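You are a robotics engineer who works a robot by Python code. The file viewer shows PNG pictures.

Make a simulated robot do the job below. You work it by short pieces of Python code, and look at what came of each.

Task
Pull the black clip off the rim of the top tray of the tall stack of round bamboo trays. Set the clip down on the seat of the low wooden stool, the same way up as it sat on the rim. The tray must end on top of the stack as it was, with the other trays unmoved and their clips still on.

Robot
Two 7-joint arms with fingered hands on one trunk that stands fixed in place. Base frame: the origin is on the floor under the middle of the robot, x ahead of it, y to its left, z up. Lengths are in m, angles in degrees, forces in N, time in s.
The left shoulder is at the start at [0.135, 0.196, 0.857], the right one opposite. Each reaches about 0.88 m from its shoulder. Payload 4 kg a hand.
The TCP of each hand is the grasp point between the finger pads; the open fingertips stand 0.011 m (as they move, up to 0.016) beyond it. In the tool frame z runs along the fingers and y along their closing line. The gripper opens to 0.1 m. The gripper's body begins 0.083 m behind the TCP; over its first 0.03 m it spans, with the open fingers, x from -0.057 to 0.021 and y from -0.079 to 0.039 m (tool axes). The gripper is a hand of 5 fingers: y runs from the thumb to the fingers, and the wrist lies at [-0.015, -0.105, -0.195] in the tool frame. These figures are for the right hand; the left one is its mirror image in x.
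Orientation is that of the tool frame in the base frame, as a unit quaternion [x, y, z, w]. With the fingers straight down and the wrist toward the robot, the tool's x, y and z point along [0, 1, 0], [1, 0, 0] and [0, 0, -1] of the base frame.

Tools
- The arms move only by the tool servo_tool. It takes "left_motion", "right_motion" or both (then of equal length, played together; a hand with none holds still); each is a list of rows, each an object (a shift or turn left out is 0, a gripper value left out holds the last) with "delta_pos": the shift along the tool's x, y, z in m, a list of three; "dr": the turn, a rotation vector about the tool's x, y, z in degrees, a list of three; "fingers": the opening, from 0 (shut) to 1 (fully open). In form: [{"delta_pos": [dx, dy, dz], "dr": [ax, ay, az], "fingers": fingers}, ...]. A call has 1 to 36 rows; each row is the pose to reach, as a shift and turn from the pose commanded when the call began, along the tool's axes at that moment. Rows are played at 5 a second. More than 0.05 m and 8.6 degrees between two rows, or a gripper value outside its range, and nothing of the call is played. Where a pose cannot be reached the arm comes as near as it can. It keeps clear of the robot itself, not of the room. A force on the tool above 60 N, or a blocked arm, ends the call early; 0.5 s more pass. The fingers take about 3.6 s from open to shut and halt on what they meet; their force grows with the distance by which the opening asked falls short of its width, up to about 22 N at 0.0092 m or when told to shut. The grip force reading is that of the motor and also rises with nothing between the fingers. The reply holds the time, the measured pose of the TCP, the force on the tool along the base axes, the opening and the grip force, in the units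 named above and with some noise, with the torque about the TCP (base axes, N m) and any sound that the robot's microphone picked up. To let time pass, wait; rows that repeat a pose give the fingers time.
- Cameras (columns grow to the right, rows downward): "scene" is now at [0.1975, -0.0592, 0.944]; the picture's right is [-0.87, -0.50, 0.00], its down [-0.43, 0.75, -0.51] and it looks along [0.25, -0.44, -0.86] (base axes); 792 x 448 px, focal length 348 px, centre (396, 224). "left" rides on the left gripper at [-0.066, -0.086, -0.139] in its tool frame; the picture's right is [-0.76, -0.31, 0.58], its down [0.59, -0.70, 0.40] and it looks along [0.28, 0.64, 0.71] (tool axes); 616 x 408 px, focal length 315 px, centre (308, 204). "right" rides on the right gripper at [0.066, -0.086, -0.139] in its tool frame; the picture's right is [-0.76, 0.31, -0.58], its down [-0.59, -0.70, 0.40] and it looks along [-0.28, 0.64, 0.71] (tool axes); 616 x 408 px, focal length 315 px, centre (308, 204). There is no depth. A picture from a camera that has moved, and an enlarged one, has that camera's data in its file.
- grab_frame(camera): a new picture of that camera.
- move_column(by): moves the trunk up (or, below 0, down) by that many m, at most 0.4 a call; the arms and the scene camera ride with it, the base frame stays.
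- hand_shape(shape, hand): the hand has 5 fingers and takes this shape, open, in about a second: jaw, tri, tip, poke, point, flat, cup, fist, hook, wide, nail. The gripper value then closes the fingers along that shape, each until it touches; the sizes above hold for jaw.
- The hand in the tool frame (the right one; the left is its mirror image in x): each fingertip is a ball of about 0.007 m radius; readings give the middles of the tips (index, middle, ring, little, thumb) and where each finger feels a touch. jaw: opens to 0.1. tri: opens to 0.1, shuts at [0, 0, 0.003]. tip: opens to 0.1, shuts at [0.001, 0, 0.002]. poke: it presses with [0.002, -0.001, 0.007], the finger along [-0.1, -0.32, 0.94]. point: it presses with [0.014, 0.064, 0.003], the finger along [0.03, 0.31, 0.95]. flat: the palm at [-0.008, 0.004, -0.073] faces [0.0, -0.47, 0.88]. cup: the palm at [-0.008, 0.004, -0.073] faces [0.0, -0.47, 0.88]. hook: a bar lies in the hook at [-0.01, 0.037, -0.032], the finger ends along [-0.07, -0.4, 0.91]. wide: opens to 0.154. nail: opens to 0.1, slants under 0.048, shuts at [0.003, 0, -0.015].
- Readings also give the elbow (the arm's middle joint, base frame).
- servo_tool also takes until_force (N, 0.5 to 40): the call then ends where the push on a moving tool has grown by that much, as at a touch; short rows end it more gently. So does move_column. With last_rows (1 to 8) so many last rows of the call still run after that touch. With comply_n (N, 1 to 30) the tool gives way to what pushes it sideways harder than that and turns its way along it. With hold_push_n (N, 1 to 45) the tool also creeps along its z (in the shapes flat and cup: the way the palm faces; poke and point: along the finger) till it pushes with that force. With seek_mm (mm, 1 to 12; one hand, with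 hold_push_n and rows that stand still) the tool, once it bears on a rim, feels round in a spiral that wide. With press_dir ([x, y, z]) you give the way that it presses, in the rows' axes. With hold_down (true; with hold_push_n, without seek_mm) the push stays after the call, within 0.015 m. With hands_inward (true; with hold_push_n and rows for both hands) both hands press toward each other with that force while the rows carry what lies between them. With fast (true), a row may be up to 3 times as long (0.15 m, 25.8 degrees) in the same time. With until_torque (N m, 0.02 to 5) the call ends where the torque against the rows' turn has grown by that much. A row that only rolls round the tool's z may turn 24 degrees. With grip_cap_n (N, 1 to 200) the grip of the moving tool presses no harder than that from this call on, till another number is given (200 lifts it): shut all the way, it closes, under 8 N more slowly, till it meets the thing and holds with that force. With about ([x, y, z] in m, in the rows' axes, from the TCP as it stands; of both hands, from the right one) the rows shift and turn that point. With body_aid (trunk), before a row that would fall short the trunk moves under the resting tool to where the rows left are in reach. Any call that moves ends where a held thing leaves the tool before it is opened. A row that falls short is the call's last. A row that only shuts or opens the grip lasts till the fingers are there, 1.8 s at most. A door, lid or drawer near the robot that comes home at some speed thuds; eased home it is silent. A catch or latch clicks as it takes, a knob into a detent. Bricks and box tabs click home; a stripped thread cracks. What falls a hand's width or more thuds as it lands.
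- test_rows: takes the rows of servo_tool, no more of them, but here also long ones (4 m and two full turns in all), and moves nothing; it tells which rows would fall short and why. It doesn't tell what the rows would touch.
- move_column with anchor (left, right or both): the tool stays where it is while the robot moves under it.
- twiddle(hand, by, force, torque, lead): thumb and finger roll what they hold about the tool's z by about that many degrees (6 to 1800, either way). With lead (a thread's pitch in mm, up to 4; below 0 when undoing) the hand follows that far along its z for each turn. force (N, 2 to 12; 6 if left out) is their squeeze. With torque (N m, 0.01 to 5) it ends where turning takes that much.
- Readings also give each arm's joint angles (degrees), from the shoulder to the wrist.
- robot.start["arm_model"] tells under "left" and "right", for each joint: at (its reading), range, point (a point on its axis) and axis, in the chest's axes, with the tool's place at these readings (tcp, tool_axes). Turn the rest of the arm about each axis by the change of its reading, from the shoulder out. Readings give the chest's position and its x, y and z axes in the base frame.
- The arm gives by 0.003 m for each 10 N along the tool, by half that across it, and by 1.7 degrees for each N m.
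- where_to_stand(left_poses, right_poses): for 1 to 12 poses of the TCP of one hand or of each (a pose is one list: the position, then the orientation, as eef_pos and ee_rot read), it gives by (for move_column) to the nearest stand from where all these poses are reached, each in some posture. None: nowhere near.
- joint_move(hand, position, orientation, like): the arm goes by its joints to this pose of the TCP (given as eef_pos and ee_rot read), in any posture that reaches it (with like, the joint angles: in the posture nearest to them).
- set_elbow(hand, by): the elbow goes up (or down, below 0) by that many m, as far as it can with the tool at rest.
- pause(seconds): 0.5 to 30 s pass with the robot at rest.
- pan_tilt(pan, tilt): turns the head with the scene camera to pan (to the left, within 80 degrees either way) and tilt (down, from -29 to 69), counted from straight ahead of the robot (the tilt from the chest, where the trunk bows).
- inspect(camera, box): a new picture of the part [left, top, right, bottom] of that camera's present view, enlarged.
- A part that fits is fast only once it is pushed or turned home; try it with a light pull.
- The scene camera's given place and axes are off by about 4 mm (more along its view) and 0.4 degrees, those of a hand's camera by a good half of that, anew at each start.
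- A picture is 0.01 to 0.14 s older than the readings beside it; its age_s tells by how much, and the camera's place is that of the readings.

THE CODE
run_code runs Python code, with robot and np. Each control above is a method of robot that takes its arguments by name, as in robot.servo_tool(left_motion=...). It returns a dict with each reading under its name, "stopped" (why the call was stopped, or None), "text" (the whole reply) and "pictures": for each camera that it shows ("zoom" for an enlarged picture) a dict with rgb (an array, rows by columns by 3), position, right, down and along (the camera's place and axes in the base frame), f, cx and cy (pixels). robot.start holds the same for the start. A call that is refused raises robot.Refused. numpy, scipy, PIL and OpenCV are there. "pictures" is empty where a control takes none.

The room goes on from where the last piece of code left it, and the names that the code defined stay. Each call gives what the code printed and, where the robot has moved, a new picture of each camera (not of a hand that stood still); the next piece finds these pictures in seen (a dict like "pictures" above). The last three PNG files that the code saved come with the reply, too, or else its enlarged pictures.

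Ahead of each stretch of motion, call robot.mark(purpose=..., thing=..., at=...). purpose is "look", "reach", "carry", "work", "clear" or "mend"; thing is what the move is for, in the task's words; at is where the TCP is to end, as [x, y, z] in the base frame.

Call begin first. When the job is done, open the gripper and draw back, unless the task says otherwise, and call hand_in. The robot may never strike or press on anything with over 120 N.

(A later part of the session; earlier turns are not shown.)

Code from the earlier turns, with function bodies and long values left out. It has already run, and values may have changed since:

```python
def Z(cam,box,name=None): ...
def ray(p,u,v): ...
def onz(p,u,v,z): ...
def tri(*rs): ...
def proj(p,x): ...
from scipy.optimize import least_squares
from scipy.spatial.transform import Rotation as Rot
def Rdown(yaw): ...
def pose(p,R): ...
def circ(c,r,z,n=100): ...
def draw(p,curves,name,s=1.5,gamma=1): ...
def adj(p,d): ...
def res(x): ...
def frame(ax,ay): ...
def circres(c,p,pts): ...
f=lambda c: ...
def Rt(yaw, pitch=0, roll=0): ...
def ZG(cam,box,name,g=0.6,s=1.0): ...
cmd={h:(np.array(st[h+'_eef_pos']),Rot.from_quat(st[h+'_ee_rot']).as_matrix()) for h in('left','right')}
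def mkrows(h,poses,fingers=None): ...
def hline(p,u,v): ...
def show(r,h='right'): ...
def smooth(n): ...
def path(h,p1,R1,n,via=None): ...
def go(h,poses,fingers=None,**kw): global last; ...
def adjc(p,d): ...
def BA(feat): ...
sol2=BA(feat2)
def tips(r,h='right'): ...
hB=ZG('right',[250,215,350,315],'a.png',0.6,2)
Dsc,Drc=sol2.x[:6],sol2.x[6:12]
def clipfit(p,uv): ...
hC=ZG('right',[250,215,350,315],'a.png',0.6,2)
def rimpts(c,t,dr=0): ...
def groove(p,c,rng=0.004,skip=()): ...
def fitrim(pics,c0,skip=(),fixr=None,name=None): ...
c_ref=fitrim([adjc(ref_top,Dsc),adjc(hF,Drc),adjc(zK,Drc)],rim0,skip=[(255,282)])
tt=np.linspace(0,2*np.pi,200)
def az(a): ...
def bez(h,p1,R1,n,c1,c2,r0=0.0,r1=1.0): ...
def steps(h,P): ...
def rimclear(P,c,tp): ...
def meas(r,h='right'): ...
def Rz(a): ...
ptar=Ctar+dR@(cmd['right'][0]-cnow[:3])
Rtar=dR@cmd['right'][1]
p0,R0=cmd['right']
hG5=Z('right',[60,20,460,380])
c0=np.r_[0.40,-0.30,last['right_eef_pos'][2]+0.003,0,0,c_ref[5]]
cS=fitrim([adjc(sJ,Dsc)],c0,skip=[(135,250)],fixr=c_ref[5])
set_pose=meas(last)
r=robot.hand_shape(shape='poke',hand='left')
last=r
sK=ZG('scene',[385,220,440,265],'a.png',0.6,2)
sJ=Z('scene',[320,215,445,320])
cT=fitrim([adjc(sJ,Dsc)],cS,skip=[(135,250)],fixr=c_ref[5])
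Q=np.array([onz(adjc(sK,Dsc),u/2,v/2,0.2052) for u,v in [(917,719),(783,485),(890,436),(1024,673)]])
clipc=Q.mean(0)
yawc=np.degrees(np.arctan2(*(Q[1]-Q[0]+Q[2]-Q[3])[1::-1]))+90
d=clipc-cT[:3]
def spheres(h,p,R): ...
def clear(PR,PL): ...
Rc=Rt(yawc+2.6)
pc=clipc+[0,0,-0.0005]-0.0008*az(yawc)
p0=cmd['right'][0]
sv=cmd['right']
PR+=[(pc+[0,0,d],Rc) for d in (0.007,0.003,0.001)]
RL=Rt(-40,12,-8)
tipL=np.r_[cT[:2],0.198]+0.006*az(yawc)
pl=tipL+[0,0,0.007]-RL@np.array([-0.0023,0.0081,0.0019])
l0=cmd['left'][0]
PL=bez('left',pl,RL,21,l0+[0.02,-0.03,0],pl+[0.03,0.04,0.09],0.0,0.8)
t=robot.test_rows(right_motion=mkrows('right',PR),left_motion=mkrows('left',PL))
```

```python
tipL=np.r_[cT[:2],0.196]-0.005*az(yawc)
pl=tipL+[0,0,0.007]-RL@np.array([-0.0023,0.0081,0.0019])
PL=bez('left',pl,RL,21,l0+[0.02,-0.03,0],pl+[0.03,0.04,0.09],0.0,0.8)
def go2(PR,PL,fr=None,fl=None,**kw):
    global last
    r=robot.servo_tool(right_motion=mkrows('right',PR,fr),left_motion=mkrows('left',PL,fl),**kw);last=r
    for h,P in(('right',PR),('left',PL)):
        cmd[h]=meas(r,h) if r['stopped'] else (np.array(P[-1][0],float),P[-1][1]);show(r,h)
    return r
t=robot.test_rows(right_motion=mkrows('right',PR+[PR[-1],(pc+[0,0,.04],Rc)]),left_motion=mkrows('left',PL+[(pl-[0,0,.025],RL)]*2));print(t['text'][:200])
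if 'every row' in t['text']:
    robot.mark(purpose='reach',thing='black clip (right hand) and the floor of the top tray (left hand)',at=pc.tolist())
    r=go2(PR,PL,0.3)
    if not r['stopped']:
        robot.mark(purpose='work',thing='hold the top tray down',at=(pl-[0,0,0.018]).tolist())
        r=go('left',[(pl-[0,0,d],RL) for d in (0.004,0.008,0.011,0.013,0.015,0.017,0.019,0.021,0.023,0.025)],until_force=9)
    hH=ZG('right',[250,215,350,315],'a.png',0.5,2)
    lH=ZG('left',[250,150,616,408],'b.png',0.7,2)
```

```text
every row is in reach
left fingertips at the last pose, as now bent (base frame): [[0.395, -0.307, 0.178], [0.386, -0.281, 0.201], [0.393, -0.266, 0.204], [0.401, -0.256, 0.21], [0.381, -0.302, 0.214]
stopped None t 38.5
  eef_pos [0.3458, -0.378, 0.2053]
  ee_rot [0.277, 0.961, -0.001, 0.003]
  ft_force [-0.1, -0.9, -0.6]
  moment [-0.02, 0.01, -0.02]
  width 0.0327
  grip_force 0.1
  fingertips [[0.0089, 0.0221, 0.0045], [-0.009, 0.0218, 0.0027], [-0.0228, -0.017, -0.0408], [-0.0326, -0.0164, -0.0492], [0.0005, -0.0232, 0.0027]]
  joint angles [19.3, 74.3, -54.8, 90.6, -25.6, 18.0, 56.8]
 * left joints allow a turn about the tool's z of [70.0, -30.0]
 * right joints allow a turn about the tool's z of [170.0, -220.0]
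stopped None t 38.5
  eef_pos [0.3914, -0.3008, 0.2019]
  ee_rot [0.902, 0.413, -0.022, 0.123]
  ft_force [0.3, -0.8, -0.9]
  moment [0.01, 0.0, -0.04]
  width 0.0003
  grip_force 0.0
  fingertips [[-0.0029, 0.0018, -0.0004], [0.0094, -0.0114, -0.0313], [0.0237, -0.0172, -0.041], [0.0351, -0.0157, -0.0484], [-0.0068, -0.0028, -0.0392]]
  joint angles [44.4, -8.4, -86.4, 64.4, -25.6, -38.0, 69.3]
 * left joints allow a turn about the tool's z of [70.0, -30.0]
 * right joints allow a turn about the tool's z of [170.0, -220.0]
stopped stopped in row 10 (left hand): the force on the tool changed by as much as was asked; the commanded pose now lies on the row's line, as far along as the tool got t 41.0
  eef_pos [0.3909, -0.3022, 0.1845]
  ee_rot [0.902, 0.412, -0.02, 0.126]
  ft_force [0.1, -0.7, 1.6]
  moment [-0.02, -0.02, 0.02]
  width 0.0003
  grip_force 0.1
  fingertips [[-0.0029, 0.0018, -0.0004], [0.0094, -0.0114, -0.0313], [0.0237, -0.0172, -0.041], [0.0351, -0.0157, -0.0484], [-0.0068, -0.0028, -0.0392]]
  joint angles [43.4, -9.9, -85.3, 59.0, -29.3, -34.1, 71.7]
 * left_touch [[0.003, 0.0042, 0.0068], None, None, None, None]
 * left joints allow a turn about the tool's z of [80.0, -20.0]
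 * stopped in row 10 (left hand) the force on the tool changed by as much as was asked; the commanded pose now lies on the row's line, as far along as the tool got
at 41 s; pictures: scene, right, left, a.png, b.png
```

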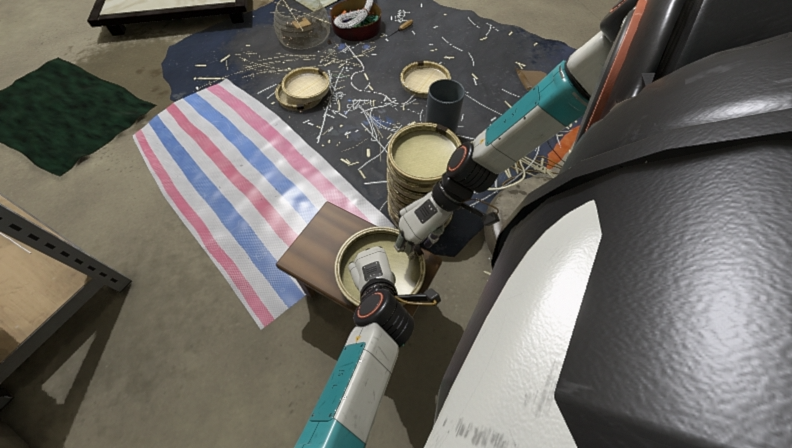

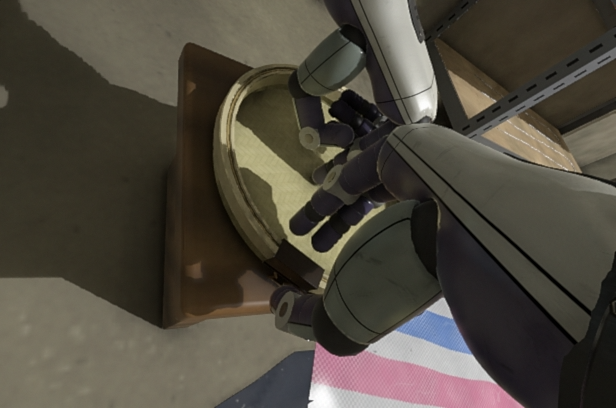

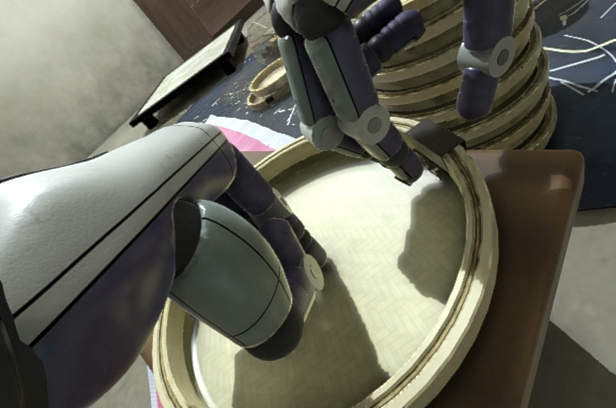

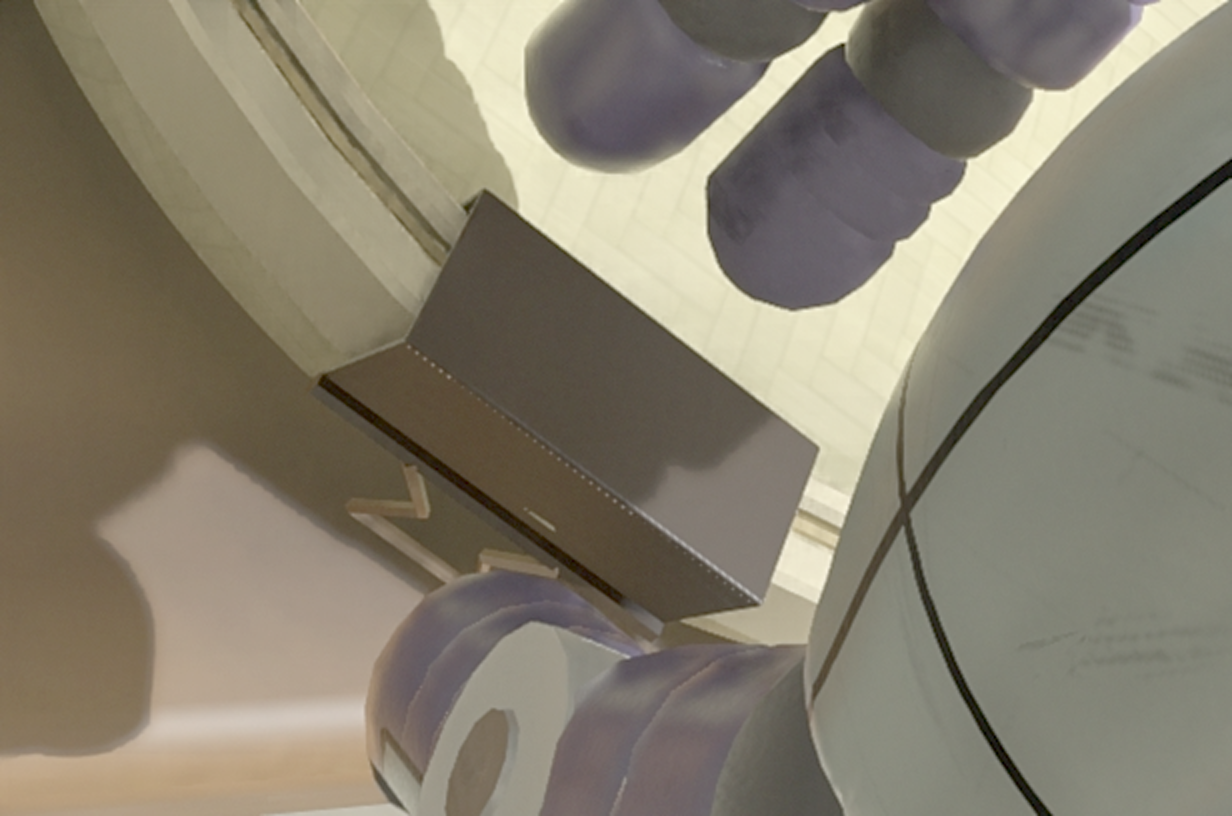

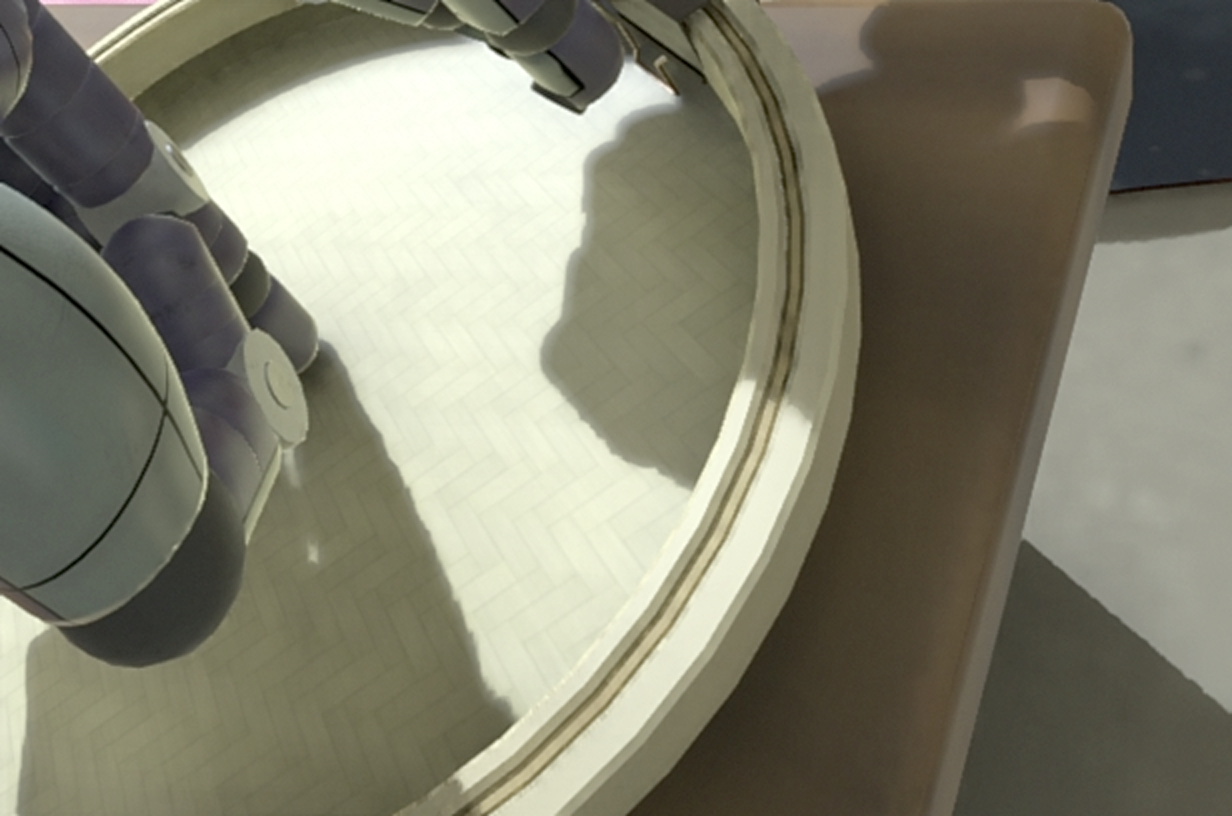

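```python
def clip6(p,uv,pm,Rm,extra=()):
    # clip pose in the tool frame; corners: (thumb side,-x),(thumb side,+x),(finger side,+x),(finger side,-x)
    M=np.array([[-.016,-.00675,0],[.016,-.00675,0],[.016,.00675,0],[-.016,.00675,0]])
    idx=[i for i,u in enumerate(uv) if u is not None]
    MM=np.array([M[i] for i in idx]+[e[0] for e in extra]);U=np.array([uv[i] for i in idx]+[e[1] for e in extra])/2
    f=lambda x:np.r_[(proj(p,pm+(x[:3]+MM@Rot.from_rotvec(x[3:]).as_matrix().T)@Rm.T)-U).ravel(),x[3:5]*5]
    r=least_squares(f,np.zeros(6));print('clip in tool',r.x[:3],np.degrees(r.x[3:]),np.round(r.fun,1));return r.x
pm,Rm=meas(last);print(pm,pm-cmd['right'][0])
x=clip6(adjc(hH,Drc),[(763,603),(406,342),(485,190),(820,448)],pm,Rm)
x=clip6(adjc(hB,Drc),[(787,615),(413,359),(492,196),(843,446)],np.array([0.4611,-0.7348,0.238]),Rot.from_quat([1.0,-0.019,0.001,-0.002]).as_matrix())
x=clip6(adjc(hC,Drc),[None,(411,326),(495,174),(835,440)],np.array([0.4607,-0.7343,0.2403]),Rot.from_quat([1.0,-0.019,0.001,-0.002]).as_matrix())
lI=ZG('left',[370,70,520,200],'a.png',0.55,2)
```

```text
[ 0.3458 -0.3779  0.2054] [ 0.0015  0.0013 -0.0003]
clip in tool [-0.0013  0.0008  0.0044] [ 0.4416 -0.656   2.7195] [-0.2  0.4  0.3 -0.3 -0.2  0.3  0.2 -0.5  0.  -0.1]
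clip in tool [-0.0009 -0.     -0.002 ] [-1.6926 -0.441   0.1363] [-0.2 -0.3  0.3  0.2 -0.3 -0.3  0.2  0.3 -0.1 -0. ]
clip in tool [0.0001 0.0019 0.0015] [-1.1006 -1.0849  3.4375] [ 0.   0.  -0.  -0.  -0.   0.  -0.1 -0.1]
at 41 s; pictures: a.png
```

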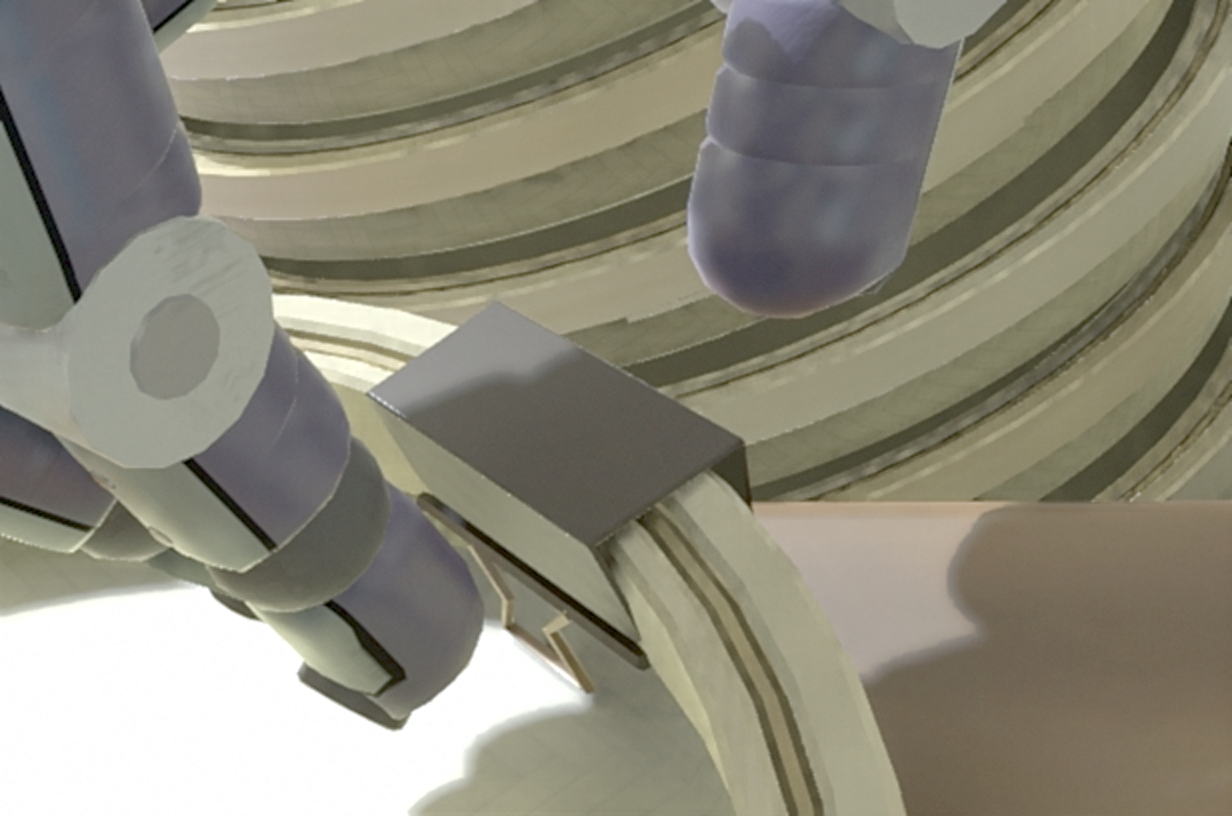

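```python
hG6=Z('right',[150,40,450,320])
cH=fitrim([adjc(hG6,Drc)],cT,skip=[(220,360),(0,75)],fixr=c_ref[5])
lF=robot.grab_frame(camera='left')['pictures']['left']
cL=fitrim([adjc(lH,sol2.x[12:18])],cT,skip=[(220,360),(0,60)],fixr=c_ref[5])
Lc=adjc(lI,sol2.x[12:18]);Hc=adjc(hH,Drc)
for n,a,b in [('c1',(763,603),(494,301)),('c2',(406,342),(746,444)),('c3',(485,190),(592,547)),('c4',(820,448),(366,393)),('index',(612,85),(402,625)),('thumb',(492,697),(793,225))]:
    X,e=tri(ray(Hc,a[0]/2,a[1]/2),ray(Lc,b[0]/2,b[1]/2));print(n,X,(X-pm)@Rm,round(e[0],4))
draw(adjc(hG6,Drc),[rimpts(cT,tt),rimpts(cH,tt)],'a.png',2,0.6)
```

```text
rim [ 0.3965 -0.3076  0.2063] tilt [-1.1124 -0.747 ] r 0.0909 n [27] med 0.36583652313645704
rim [ 0.3425 -0.3076  0.3481] tilt [ 46.1597 -50.1472] r 0.0909 n [10] med 0.5449466201826999
c1 [ 0.3549 -0.3932  0.2054] [-0.0158 -0.0081  0.0001] 0.0012
c2 [ 0.3291 -0.3755  0.2048] [ 0.0154 -0.0068  0.0005] 0.0011
c3 [ 0.3365 -0.3647  0.2051] [0.0149 0.0062 0.0002] 0.0011
c4 [ 0.3623 -0.3825  0.2053] [-0.0164  0.0049  0.0002] 0.0012
index [ 0.3481 -0.3561  0.2055] [ 0.0097  0.0196 -0.0002] 0.001
thumb [ 0.3321 -0.3983  0.2061] [ 0.0007 -0.0245 -0.0007] 0.0014
at 41 s; pictures: a.png
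```

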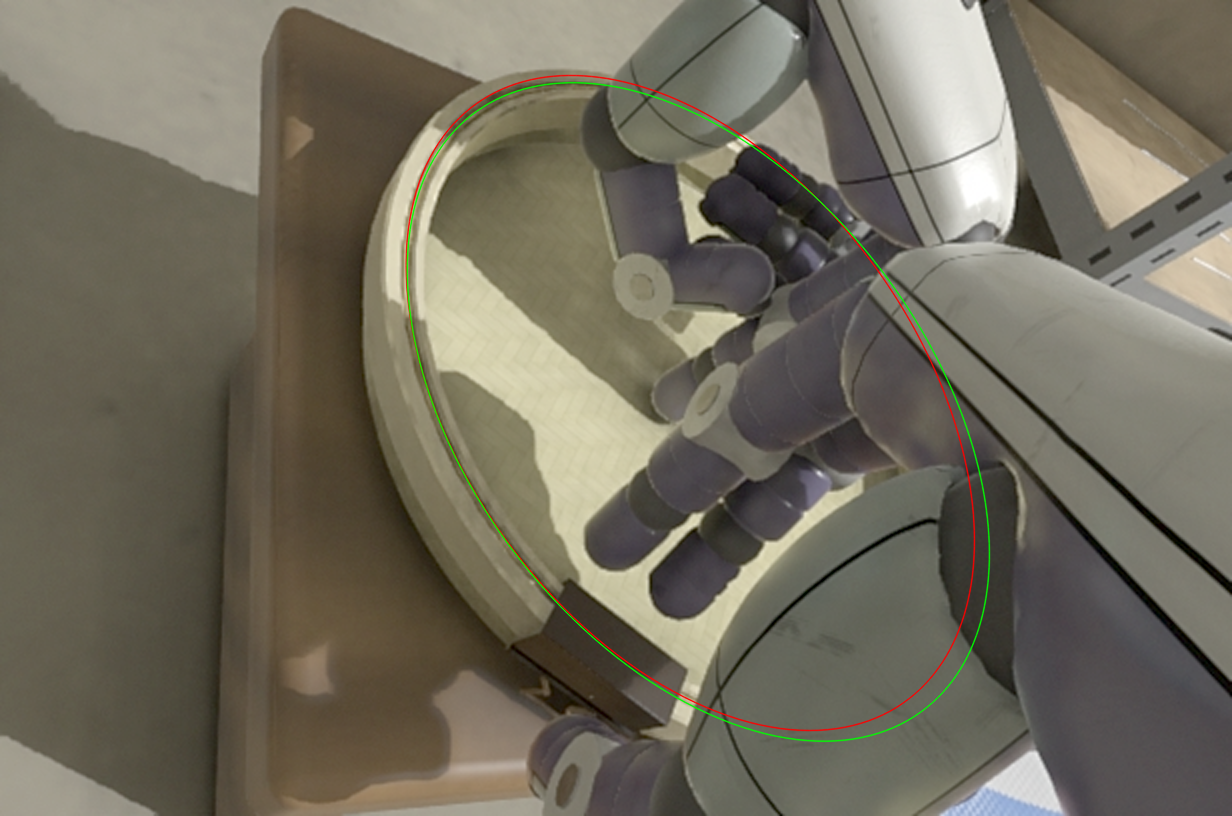

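```python
robot.mark(purpose='work',thing='pinch the black clip while the left finger holds the tray down',at=[0.3458,-0.378,0.2004])
p0,R0=cmd['right'];pc2=p0+R0@np.array([-0.0008,0.0003,0.005])
l0,RL0=cmd['left']
PR=[(p0+(pc2-p0)*s,R0) for s in (0.5,1,1)]
PL=[(l0-[0,0,d],RL0) for d in (0.001,0.002,0.0028)]
r=go2(PR,PL,[0.27,0.22,0.0],grip_cap_n=14)
hI=ZG('right',[250,215,350,315],'a.png',0.5,2)
lJ=ZG('left',[370,70,520,200],'b.png',0.55,2)
```

```text
stopped None t 43.3
  eef_pos [0.3468, -0.3797, 0.2013]
  ee_rot [0.277, 0.961, 0.0, 0.003]
  ft_force [0.0, -0.2, -0.1]
  moment [0.06, 0.0, -0.01]
  width 0.0107
  grip_force 13.9
  fingertips [[0.0087, 0.012, 0.0033], [-0.0093, 0.0105, 0.0042], [-0.023, -0.0175, -0.0463], [-0.0319, -0.0177, -0.0542], [0.0004, -0.0122, 0.0026]]
  joint angles [19.9, 73.5, -55.2, 89.5, -26.1, 18.3, 56.9]
 * left_touch [[0.0018, 0.0034, 0.0063], None, None, None, None]
 * right_touch [[0.0088, 0.0069, 0.0028], [-0.0077, 0.0072, 0.0047], None, None, [-0.0001, -0.0071, 0.0031]]
 * left joints allow a turn about the tool's z of [80.0, -20.0]
 * right joints allow a turn about the tool's z of [360.0, -220.0]
stopped None t 43.3
  eef_pos [0.3908, -0.302, 0.1844]
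  ee_rot [0.902, 0.413, -0.02, 0.123]
  ft_force [1.0, 0.3, 4.3]
  moment [0.0, -0.03, 0.03]
  width 0.0003
  grip_force 0.0
  fingertips [[-0.0029, 0.0018, -0.0004], [0.0094, -0.0114, -0.0313], [0.0237, -0.0172, -0.041], [0.0351, -0.0157, -0.0484], [-0.0068, -0.0028, -0.0392]]
  joint angles [43.5, -10.0, -85.3, 59.0, -28.7, -34.4, 71.1]
 * left_touch [[0.0018, 0.0034, 0.0063], None, None, None, None]
 * right_touch [[0.0088, 0.0069, 0.0028], [-0.0077, 0.0072, 0.0047], None, None, [-0.0001, -0.0071, 0.0031]]
 * left joints allow a turn about the tool's z of [80.0, -20.0]
 * right joints allow a turn about the tool's z of [360.0, -220.0]
at 43 s; pictures: scene, right, a.png, b.png
```

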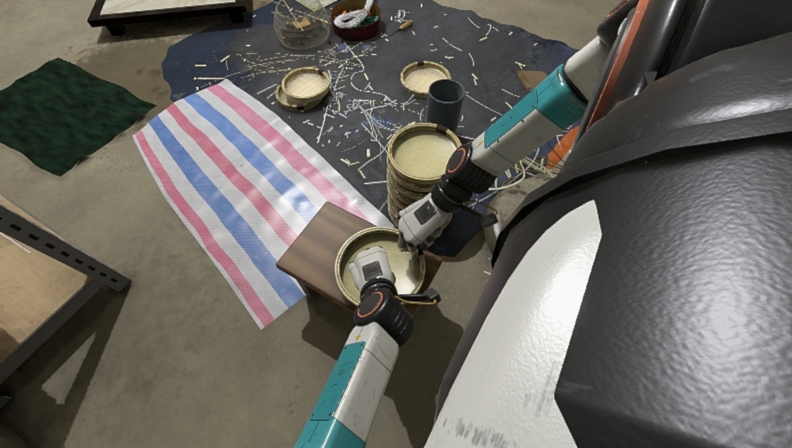

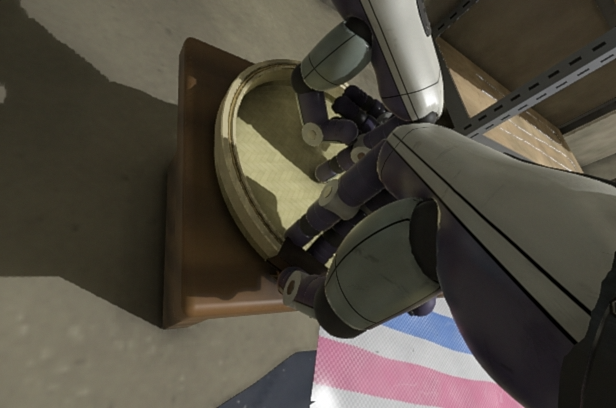

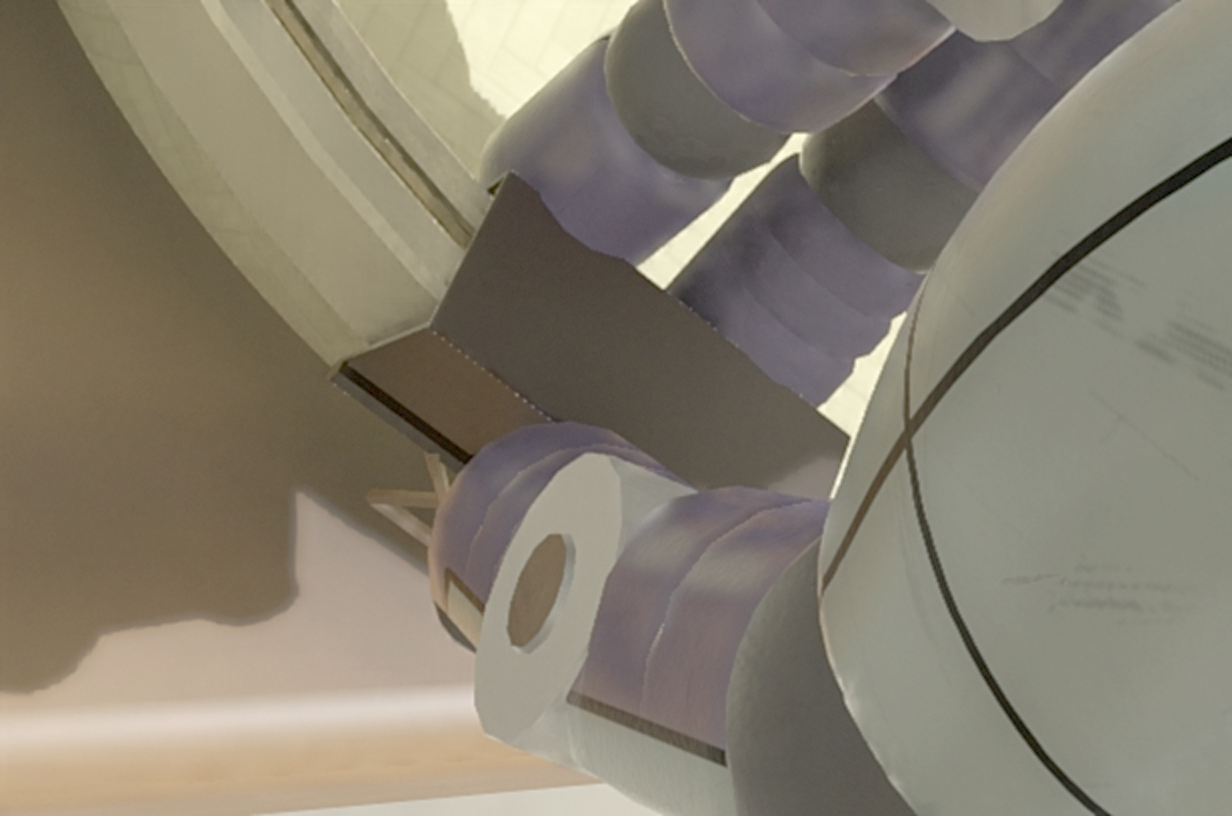

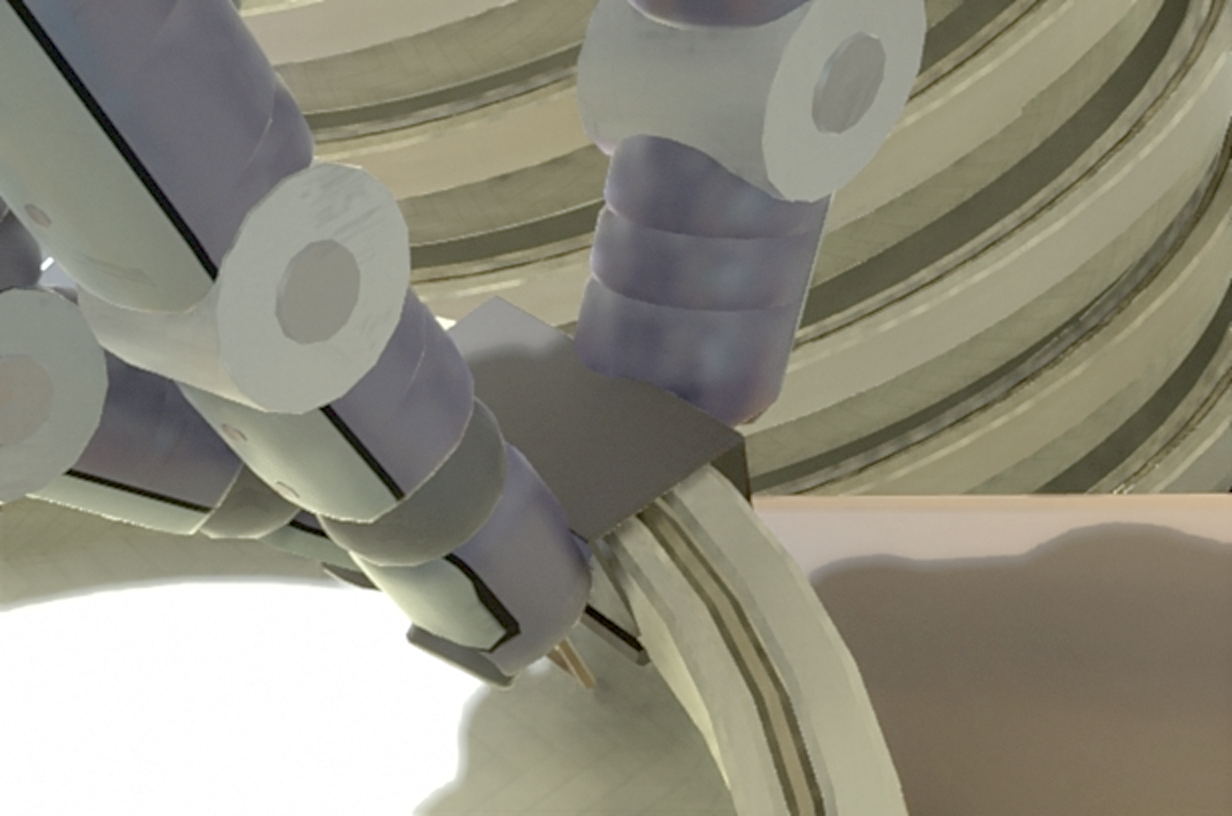

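```python
robot.mark(purpose='work',thing='pull the black clip off the rim',at=[0.3468,-0.3797,0.24])
p0,R0=cmd['right'];l0,RL0=cmd['left']
ds=(0,0.001,0.0025,0.004,0.006,0.008)
PR=[(p0+[0,0,d],R0) for d in ds]
PL=[(l0-[0,0,d],RL0) for d in (0.0015,0.0025,0.003,0.003,0.003,0.003)]
r=go2(PR,PL)
hJ=ZG('right',[250,215,350,315],'a.png',0.5,2)
lK=ZG('left',[370,70,520,200],'b.png',0.55,2)
```

```text
stopped None t 44.8
  eef_pos [0.347, -0.379, 0.2083]
  ee_rot [0.277, 0.961, -0.001, 0.003]
  ft_force [0.1, 0.1, -0.3]
  moment [-0.02, 0.01, -0.01]
  width 0.0101
  grip_force 14.5
  fingertips [[0.0087, 0.012, 0.0033], [-0.0093, 0.0105, 0.0042], [-0.0223, -0.0186, -0.0552], [-0.0316, -0.0168, -0.0633], [0.0004, -0.0122, 0.0026]]
  joint angles [19.6, 74.7, -55.1, 91.1, -25.6, 17.8, 57.1]
 * left_touch [[0.003, 0.0049, 0.0073], None, None, None, None]
 * right_touch [[0.0087, 0.0068, 0.0027], [-0.0091, 0.0071, 0.0041], None, None, [-0.0001, -0.0063, 0.0031]]
 * left joints allow a turn about the tool's z of [80.0, -20.0]
 * right joints allow a turn about the tool's z of [360.0, -220.0]
 * heard pop
stopped None t 44.8
  eef_pos [0.3909, -0.3013, 0.1839]
  ee_rot [0.902, 0.413, -0.02, 0.125]
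  ft_force [1.2, 1.4, 12.1]
  moment [0.03, -0.1, 0.01]
  width 0.0003
  grip_force 0.1
  fingertips [[-0.0033, 0.001, 0.0], [0.0094, -0.0114, -0.0313], [0.0237, -0.0172, -0.041], [0.0351, -0.0157, -0.0484], [-0.0068, -0.0028, -0.0392]]
  joint angles [43.3, -10.2, -85.1, 58.6, -29.3, -33.9, 71.5]
 * left_touch [[0.003, 0.0049, 0.0073], None, None, None, None]
 * right_touch [[0.0087, 0.0068, 0.0027], [-0.0091, 0.0071, 0.0041], None, None, [-0.0001, -0.0063, 0.0031]]
 * left joints allow a turn about the tool's z of [80.0, -20.0]
 * right joints allow a turn about the tool's z of [360.0, -220.0]
 * heard pop
at 45 s; pictures: scene, right, a.png, b.png
```

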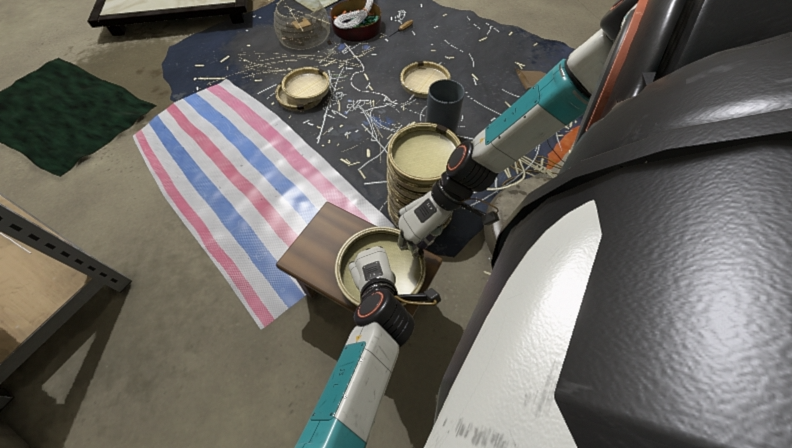

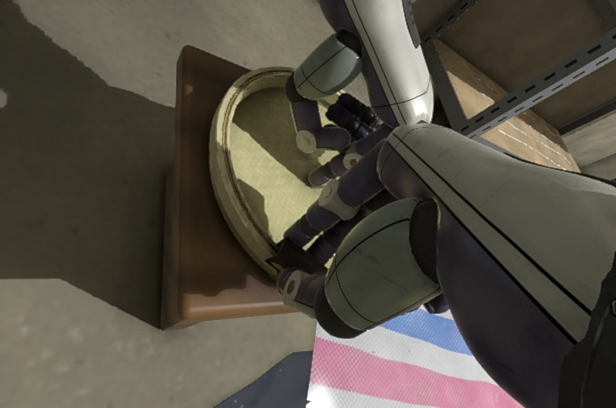

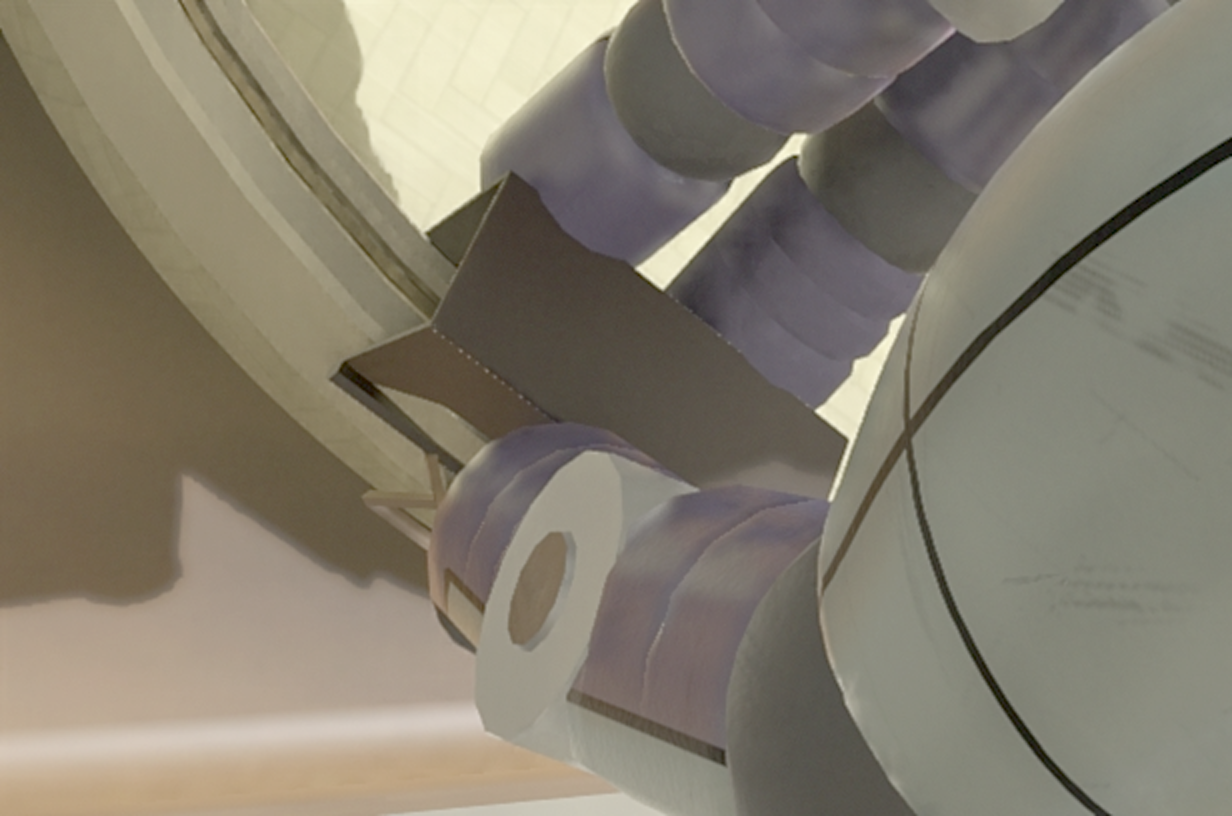

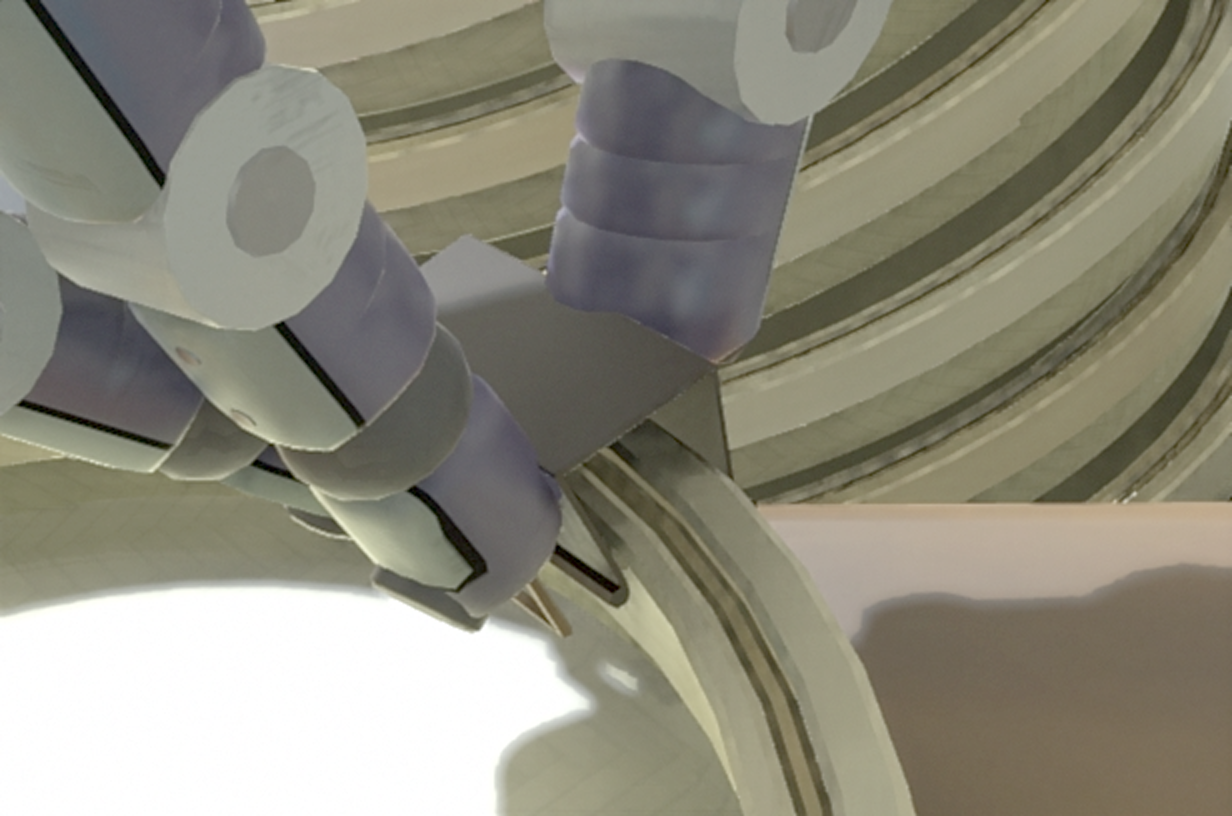

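```python
p0,R0=cmd['right'];l0,RL0=cmd['left']
up=[(p0+[0,0,d],R0) for d in (0.003,0.008,0.014,0.021,0.028)]
pcl=np.array([0.548,-0.305,0.212]);Rcl=Rt(45)
lrest=np.array([0.44,-0.08,0.29])
sv=dict(cmd);cmd['right']=up[-1]
PR=bez('right',pcl,Rcl,17,p0+[0.01,-0.005,0.06],pcl+[0,-0.09,0.06],0.1,0.9)
PL=bez('left',lrest,RL0,17,l0+[0,0.0,0.08],lrest+[-0.01,-0.1,0.0])
print(steps('right',PR),steps('left',PL),clear(PR,PL),sep='\n')
print(rimclear(PR,cT,[[0.016,0,0.02],[-0.016,0,0.02],[0,0,0.02],[0,-0.045,-0.015]]),rimclear(PL,cT,last['left_fingertips']+[[0,-0.048,-0.03],[0.04,0.02,-0.02]]),sep='\n')
print('next',clear([set_pose],[(lrest,RL0)]))
cmd.update(sv)
PRa=up+PR;PLa=[(l0,RL0)]*4+[(l0+[0,0,0.003],RL0)]+PL
t=robot.test_rows(right_motion=mkrows('right',PRa),left_motion=mkrows('left',PLa));print(t['text'][:200])
if 'every row' in t['text'] and min(clear(PR,PL))>12:
    r=go('right',up)
    if not r['stopped']:
        robot.mark(purpose='carry',thing='black clip to the seat of the stool',at=[0.548,-0.305,0.19])
        r=go2(PR,PL)
    hK=ZG('right',[230,200,370,330],'a.png',0.6,2)
```

```text
(np.float64(0.0198889416382143), np.float64(0.9440449165530975))
(np.float64(0.019949149331601516), np.float64(5.452751730079918e-15))
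[31, 32, 34, 36, 37, 45, 58, 76, 95, 114, 131, 147, 161, 171, 173, 175, 176]
[8, 13, 17, 20, 23, 25, 26, 27, 25, 23, 20, 19, 22, 26, 30, 33, 26]
[17, 20, 26, 33, 41, 50, 52, 52, 56, 62, 70, 81, 94, 108, 122, 134, 146]
next [79]
every row is in reach
left fingertips at the last pose, as now bent (base frame): [[0.437, -0.082, 0.292], [0.434, -0.058, 0.318], [0.439, -0.041, 0.324], [0.446, -0.031, 0.33], [0.429, -0.073, 0.329]
stopped None t 46.2
  eef_pos [0.3462, -0.3786, 0.2365]
  ee_rot [0.277, 0.961, -0.001, 0.003]
  ft_force [0.8, 0.0, -0.2]
  moment [-0.03, 0.01, -0.03]
  width 0.01
  grip_force 14.0
  fingertips [[0.0087, 0.012, 0.0033], [-0.0093, 0.0105, 0.0042], [-0.0223, -0.0186, -0.0552], [-0.0316, -0.0168, -0.0633], [0.0004, -0.0122, 0.0026]]
  joint angles [17.6, 79.6, -53.7, 96.7, -23.2, 16.2, 57.1]
 * left_touch [[0.0021, 0.0038, 0.0066], None, None, None, None]
 * right_touch [[0.0094, 0.0066, 0.0035], [-0.0086, 0.007, 0.0039], None, None, [0.0, -0.0073, 0.0026]]
 * right joints allow a turn about the tool's z of [360.0, -220.0]
stopped stopped in row 15 (left hand): the arm was blocked (forearm on something outside); the commanded pose is now the measured one t 49.6
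  eef_pos [0.5312, -0.3451, 0.2396]
  ee_rot [0.369, 0.929, 0.001, 0.0]
  ft_force [-0.1, -0.4, 0.1]
  moment [0.01, 0.01, -0.01]
  width 0.012
  grip_force 13.8
  fingertips [[0.0087, 0.012, 0.0033], [-0.0093, 0.0105, 0.0042], [-0.0223, -0.0186, -0.0552], [-0.0316, -0.0168, -0.0633], [0.0005, -0.0118, 0.0021]]
  joint angles [58.8, 65.1, -76.7, 82.7, -63.9, 18.7, 114.2]
 * right_touch [[0.0091, 0.0066, 0.0034], [-0.0092, 0.0055, 0.0041], None, None, [-0.0002, -0.0066, 0.0026]]
 * left joints allow a turn about the tool's z of [170.0, -100.0]
 * right joints allow a turn about the tool's z of [0.0, -270.0]
 * the left forearm leant on something, up to 24 N 
 * stops so far 1
 * stopped in row 15 (left hand) the arm was blocked (forearm on something outside); the commanded pose is now the measured one
stopped stopped in row 15 (left hand): the arm was blocked (forearm on something outside); the commanded pose is now the measured one t 49.6
  eef_pos [0.4284, -0.1367, 0.2876]
  ee_rot [0.903, 0.412, -0.021, 0.123]
  ft_force [0.5, 0.7, -0.1]
  moment [0.0, 0.0, -0.04]
  width 0.0003
  grip_force 0.1
  fingertips [[-0.0032, 0.0023, 0.0], [0.0094, -0.0114, -0.0313], [0.0237, -0.0172, -0.041], [0.0351, -0.0157, -0.0484], [-0.0068, -0.0028, -0.0392]]
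  joint angles [51.1, 22.1, -84.0, 105.8, -8.7, -47.9, 58.5]
 * right_touch [[0.0091, 0.0066, 0.0034], [-0.0092, 0.0055, 0.0041], None, None, [-0.0002, -0.0066, 0.0026]]
 * left joints allow a turn about the tool's z of [170.0, -100.0]
 * right joints allow a turn about the tool's z of [0.0, -270.0]
 * the left forearm leant on something, up to 24 N 
 * stops so far 1
 * stopped in row 15 (left hand) the arm was blocked (forearm on something outside); the commanded pose is now the measured one
at 50 s; pictures: scene, right, left, a.png
```

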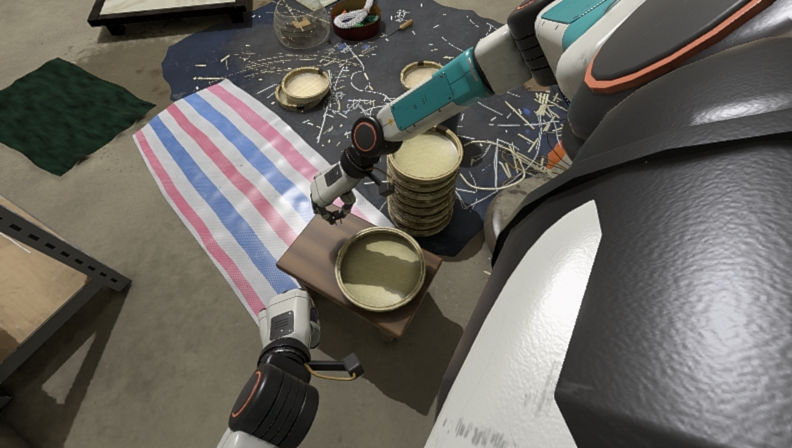

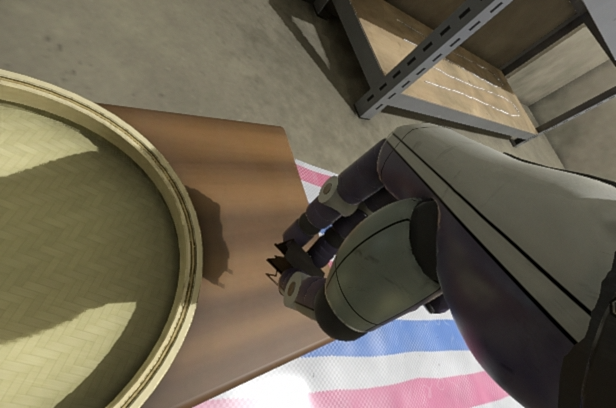

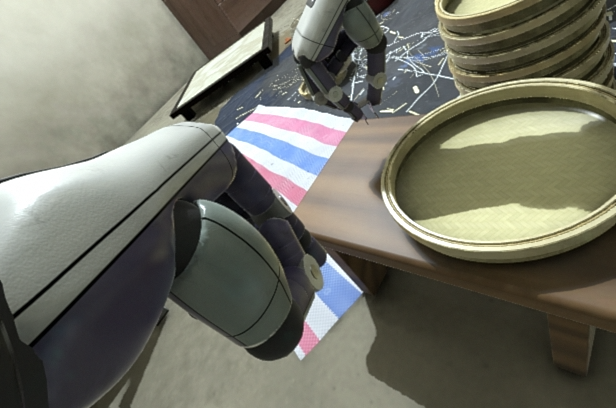

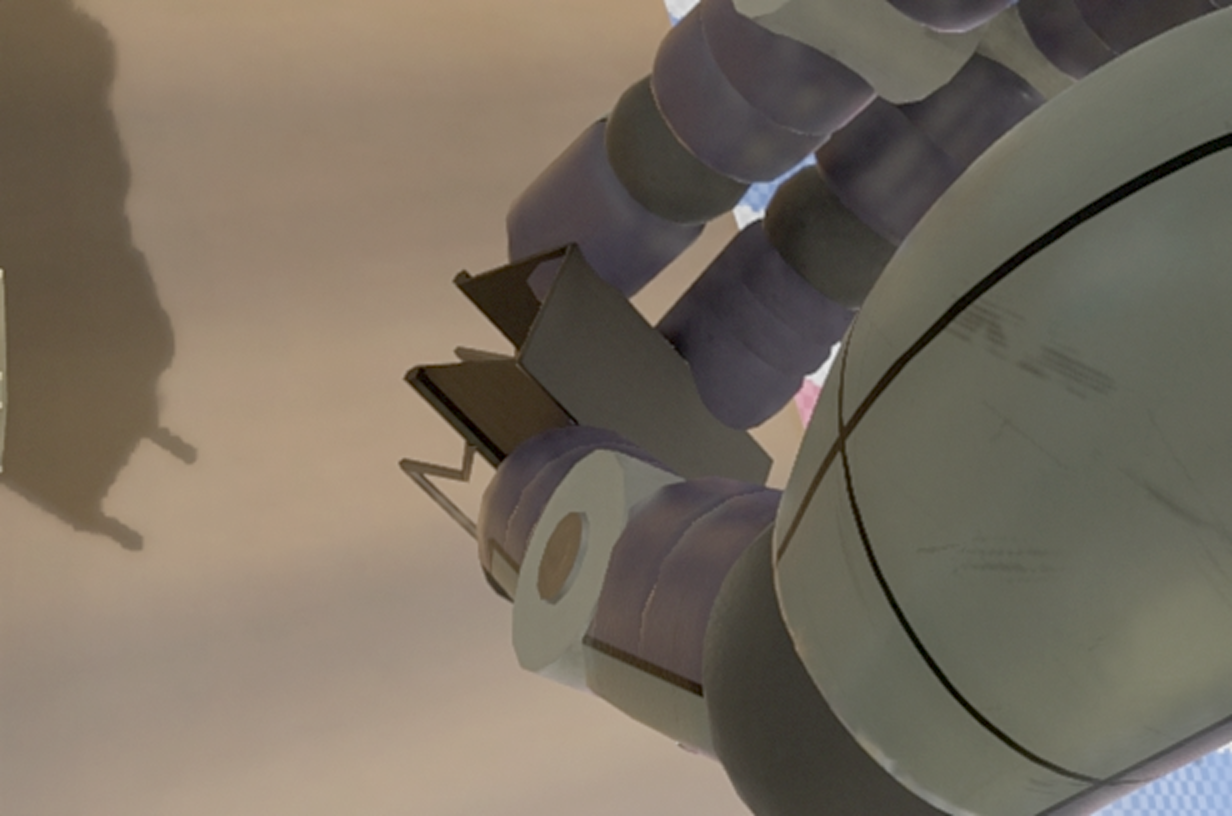

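```python
print(last['text'])
lL=ZG('left',[310,65,400,135],'a.png',0.5,2)
sL=ZG('scene',[305,190,365,235],'b.png',0.5,2)
hL=ZG('right',[250,215,350,315],'c.png',0.5,2)
```

```text
clock: 49.6
left_eef_pos: [0.4284, -0.1367, 0.2876]
left_ee_rot: [0.903, 0.412, -0.021, 0.123]
left_ft_force: [0.5, 0.7, -0.1]
left_moment: [0.0, 0.0, -0.04]
left_width: 0.0003
left_grip_force: 0.1
left_shape: poke
left_fingertips: [[-0.0032, 0.0023, 0.0], [0.0094, -0.0114, -0.0313], [0.0237, -0.0172, -0.041], [0.0351, -0.0157, -0.0484], [-0.0068, -0.0028, -0.0392]]
left_joint angles: [51.1, 22.1, -84.0, 105.8, -8.7, -47.9, 58.5]
left_elbow: [0.291, 0.297, 0.4977]
right_eef_pos: [0.5312, -0.3451, 0.2396]
right_ee_rot: [0.369, 0.929, 0.001, 0.0]
right_ft_force: [-0.1, -0.4, 0.1]
right_moment: [0.01, 0.01, -0.01]
right_width: 0.012
right_grip_force: 13.8
right_shape: tri
right_fingertips: [[0.0087, 0.012, 0.0033], [-0.0093, 0.0105, 0.0042], [-0.0223, -0.0186, -0.0552], [-0.0316, -0.0168, -0.0633], [0.0005, -0.0118, 0.0021]]
right_touch: [[0.0091, 0.0066, 0.0034], [-0.0092, 0.0055, 0.0041], -, -, [-0.0002, -0.0066, 0.0026]]
right_joint angles: [58.8, 65.1, -76.7, 82.7, -63.9, 18.7, 114.2]
right_elbow: [0.2532, -0.4983, 0.6578]
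left joints allow a turn about the tool's z of: [170.0, -100.0]
right joints allow a turn about the tool's z of: [0.0, -270.0]
the left forearm leant on something, up to 24 N
trunk travel left (down, up): [-0.006, 0.74]
chest position: [0.1393, 0.0003, 0.8092]
chest axes: [[0.8857, 0.0005, -0.4643], [0.0, 1.0, 0.0009], [0.4643, -0.0008, 0.8857]]
head pan, tilt: [-60.1, 59.3]
stops so far: 1
stopped in row 15 (left hand): the arm was blocked (forearm on something outside); the commanded pose is now the measured one
at 50 s; pictures: a.png, b.png, c.png
```

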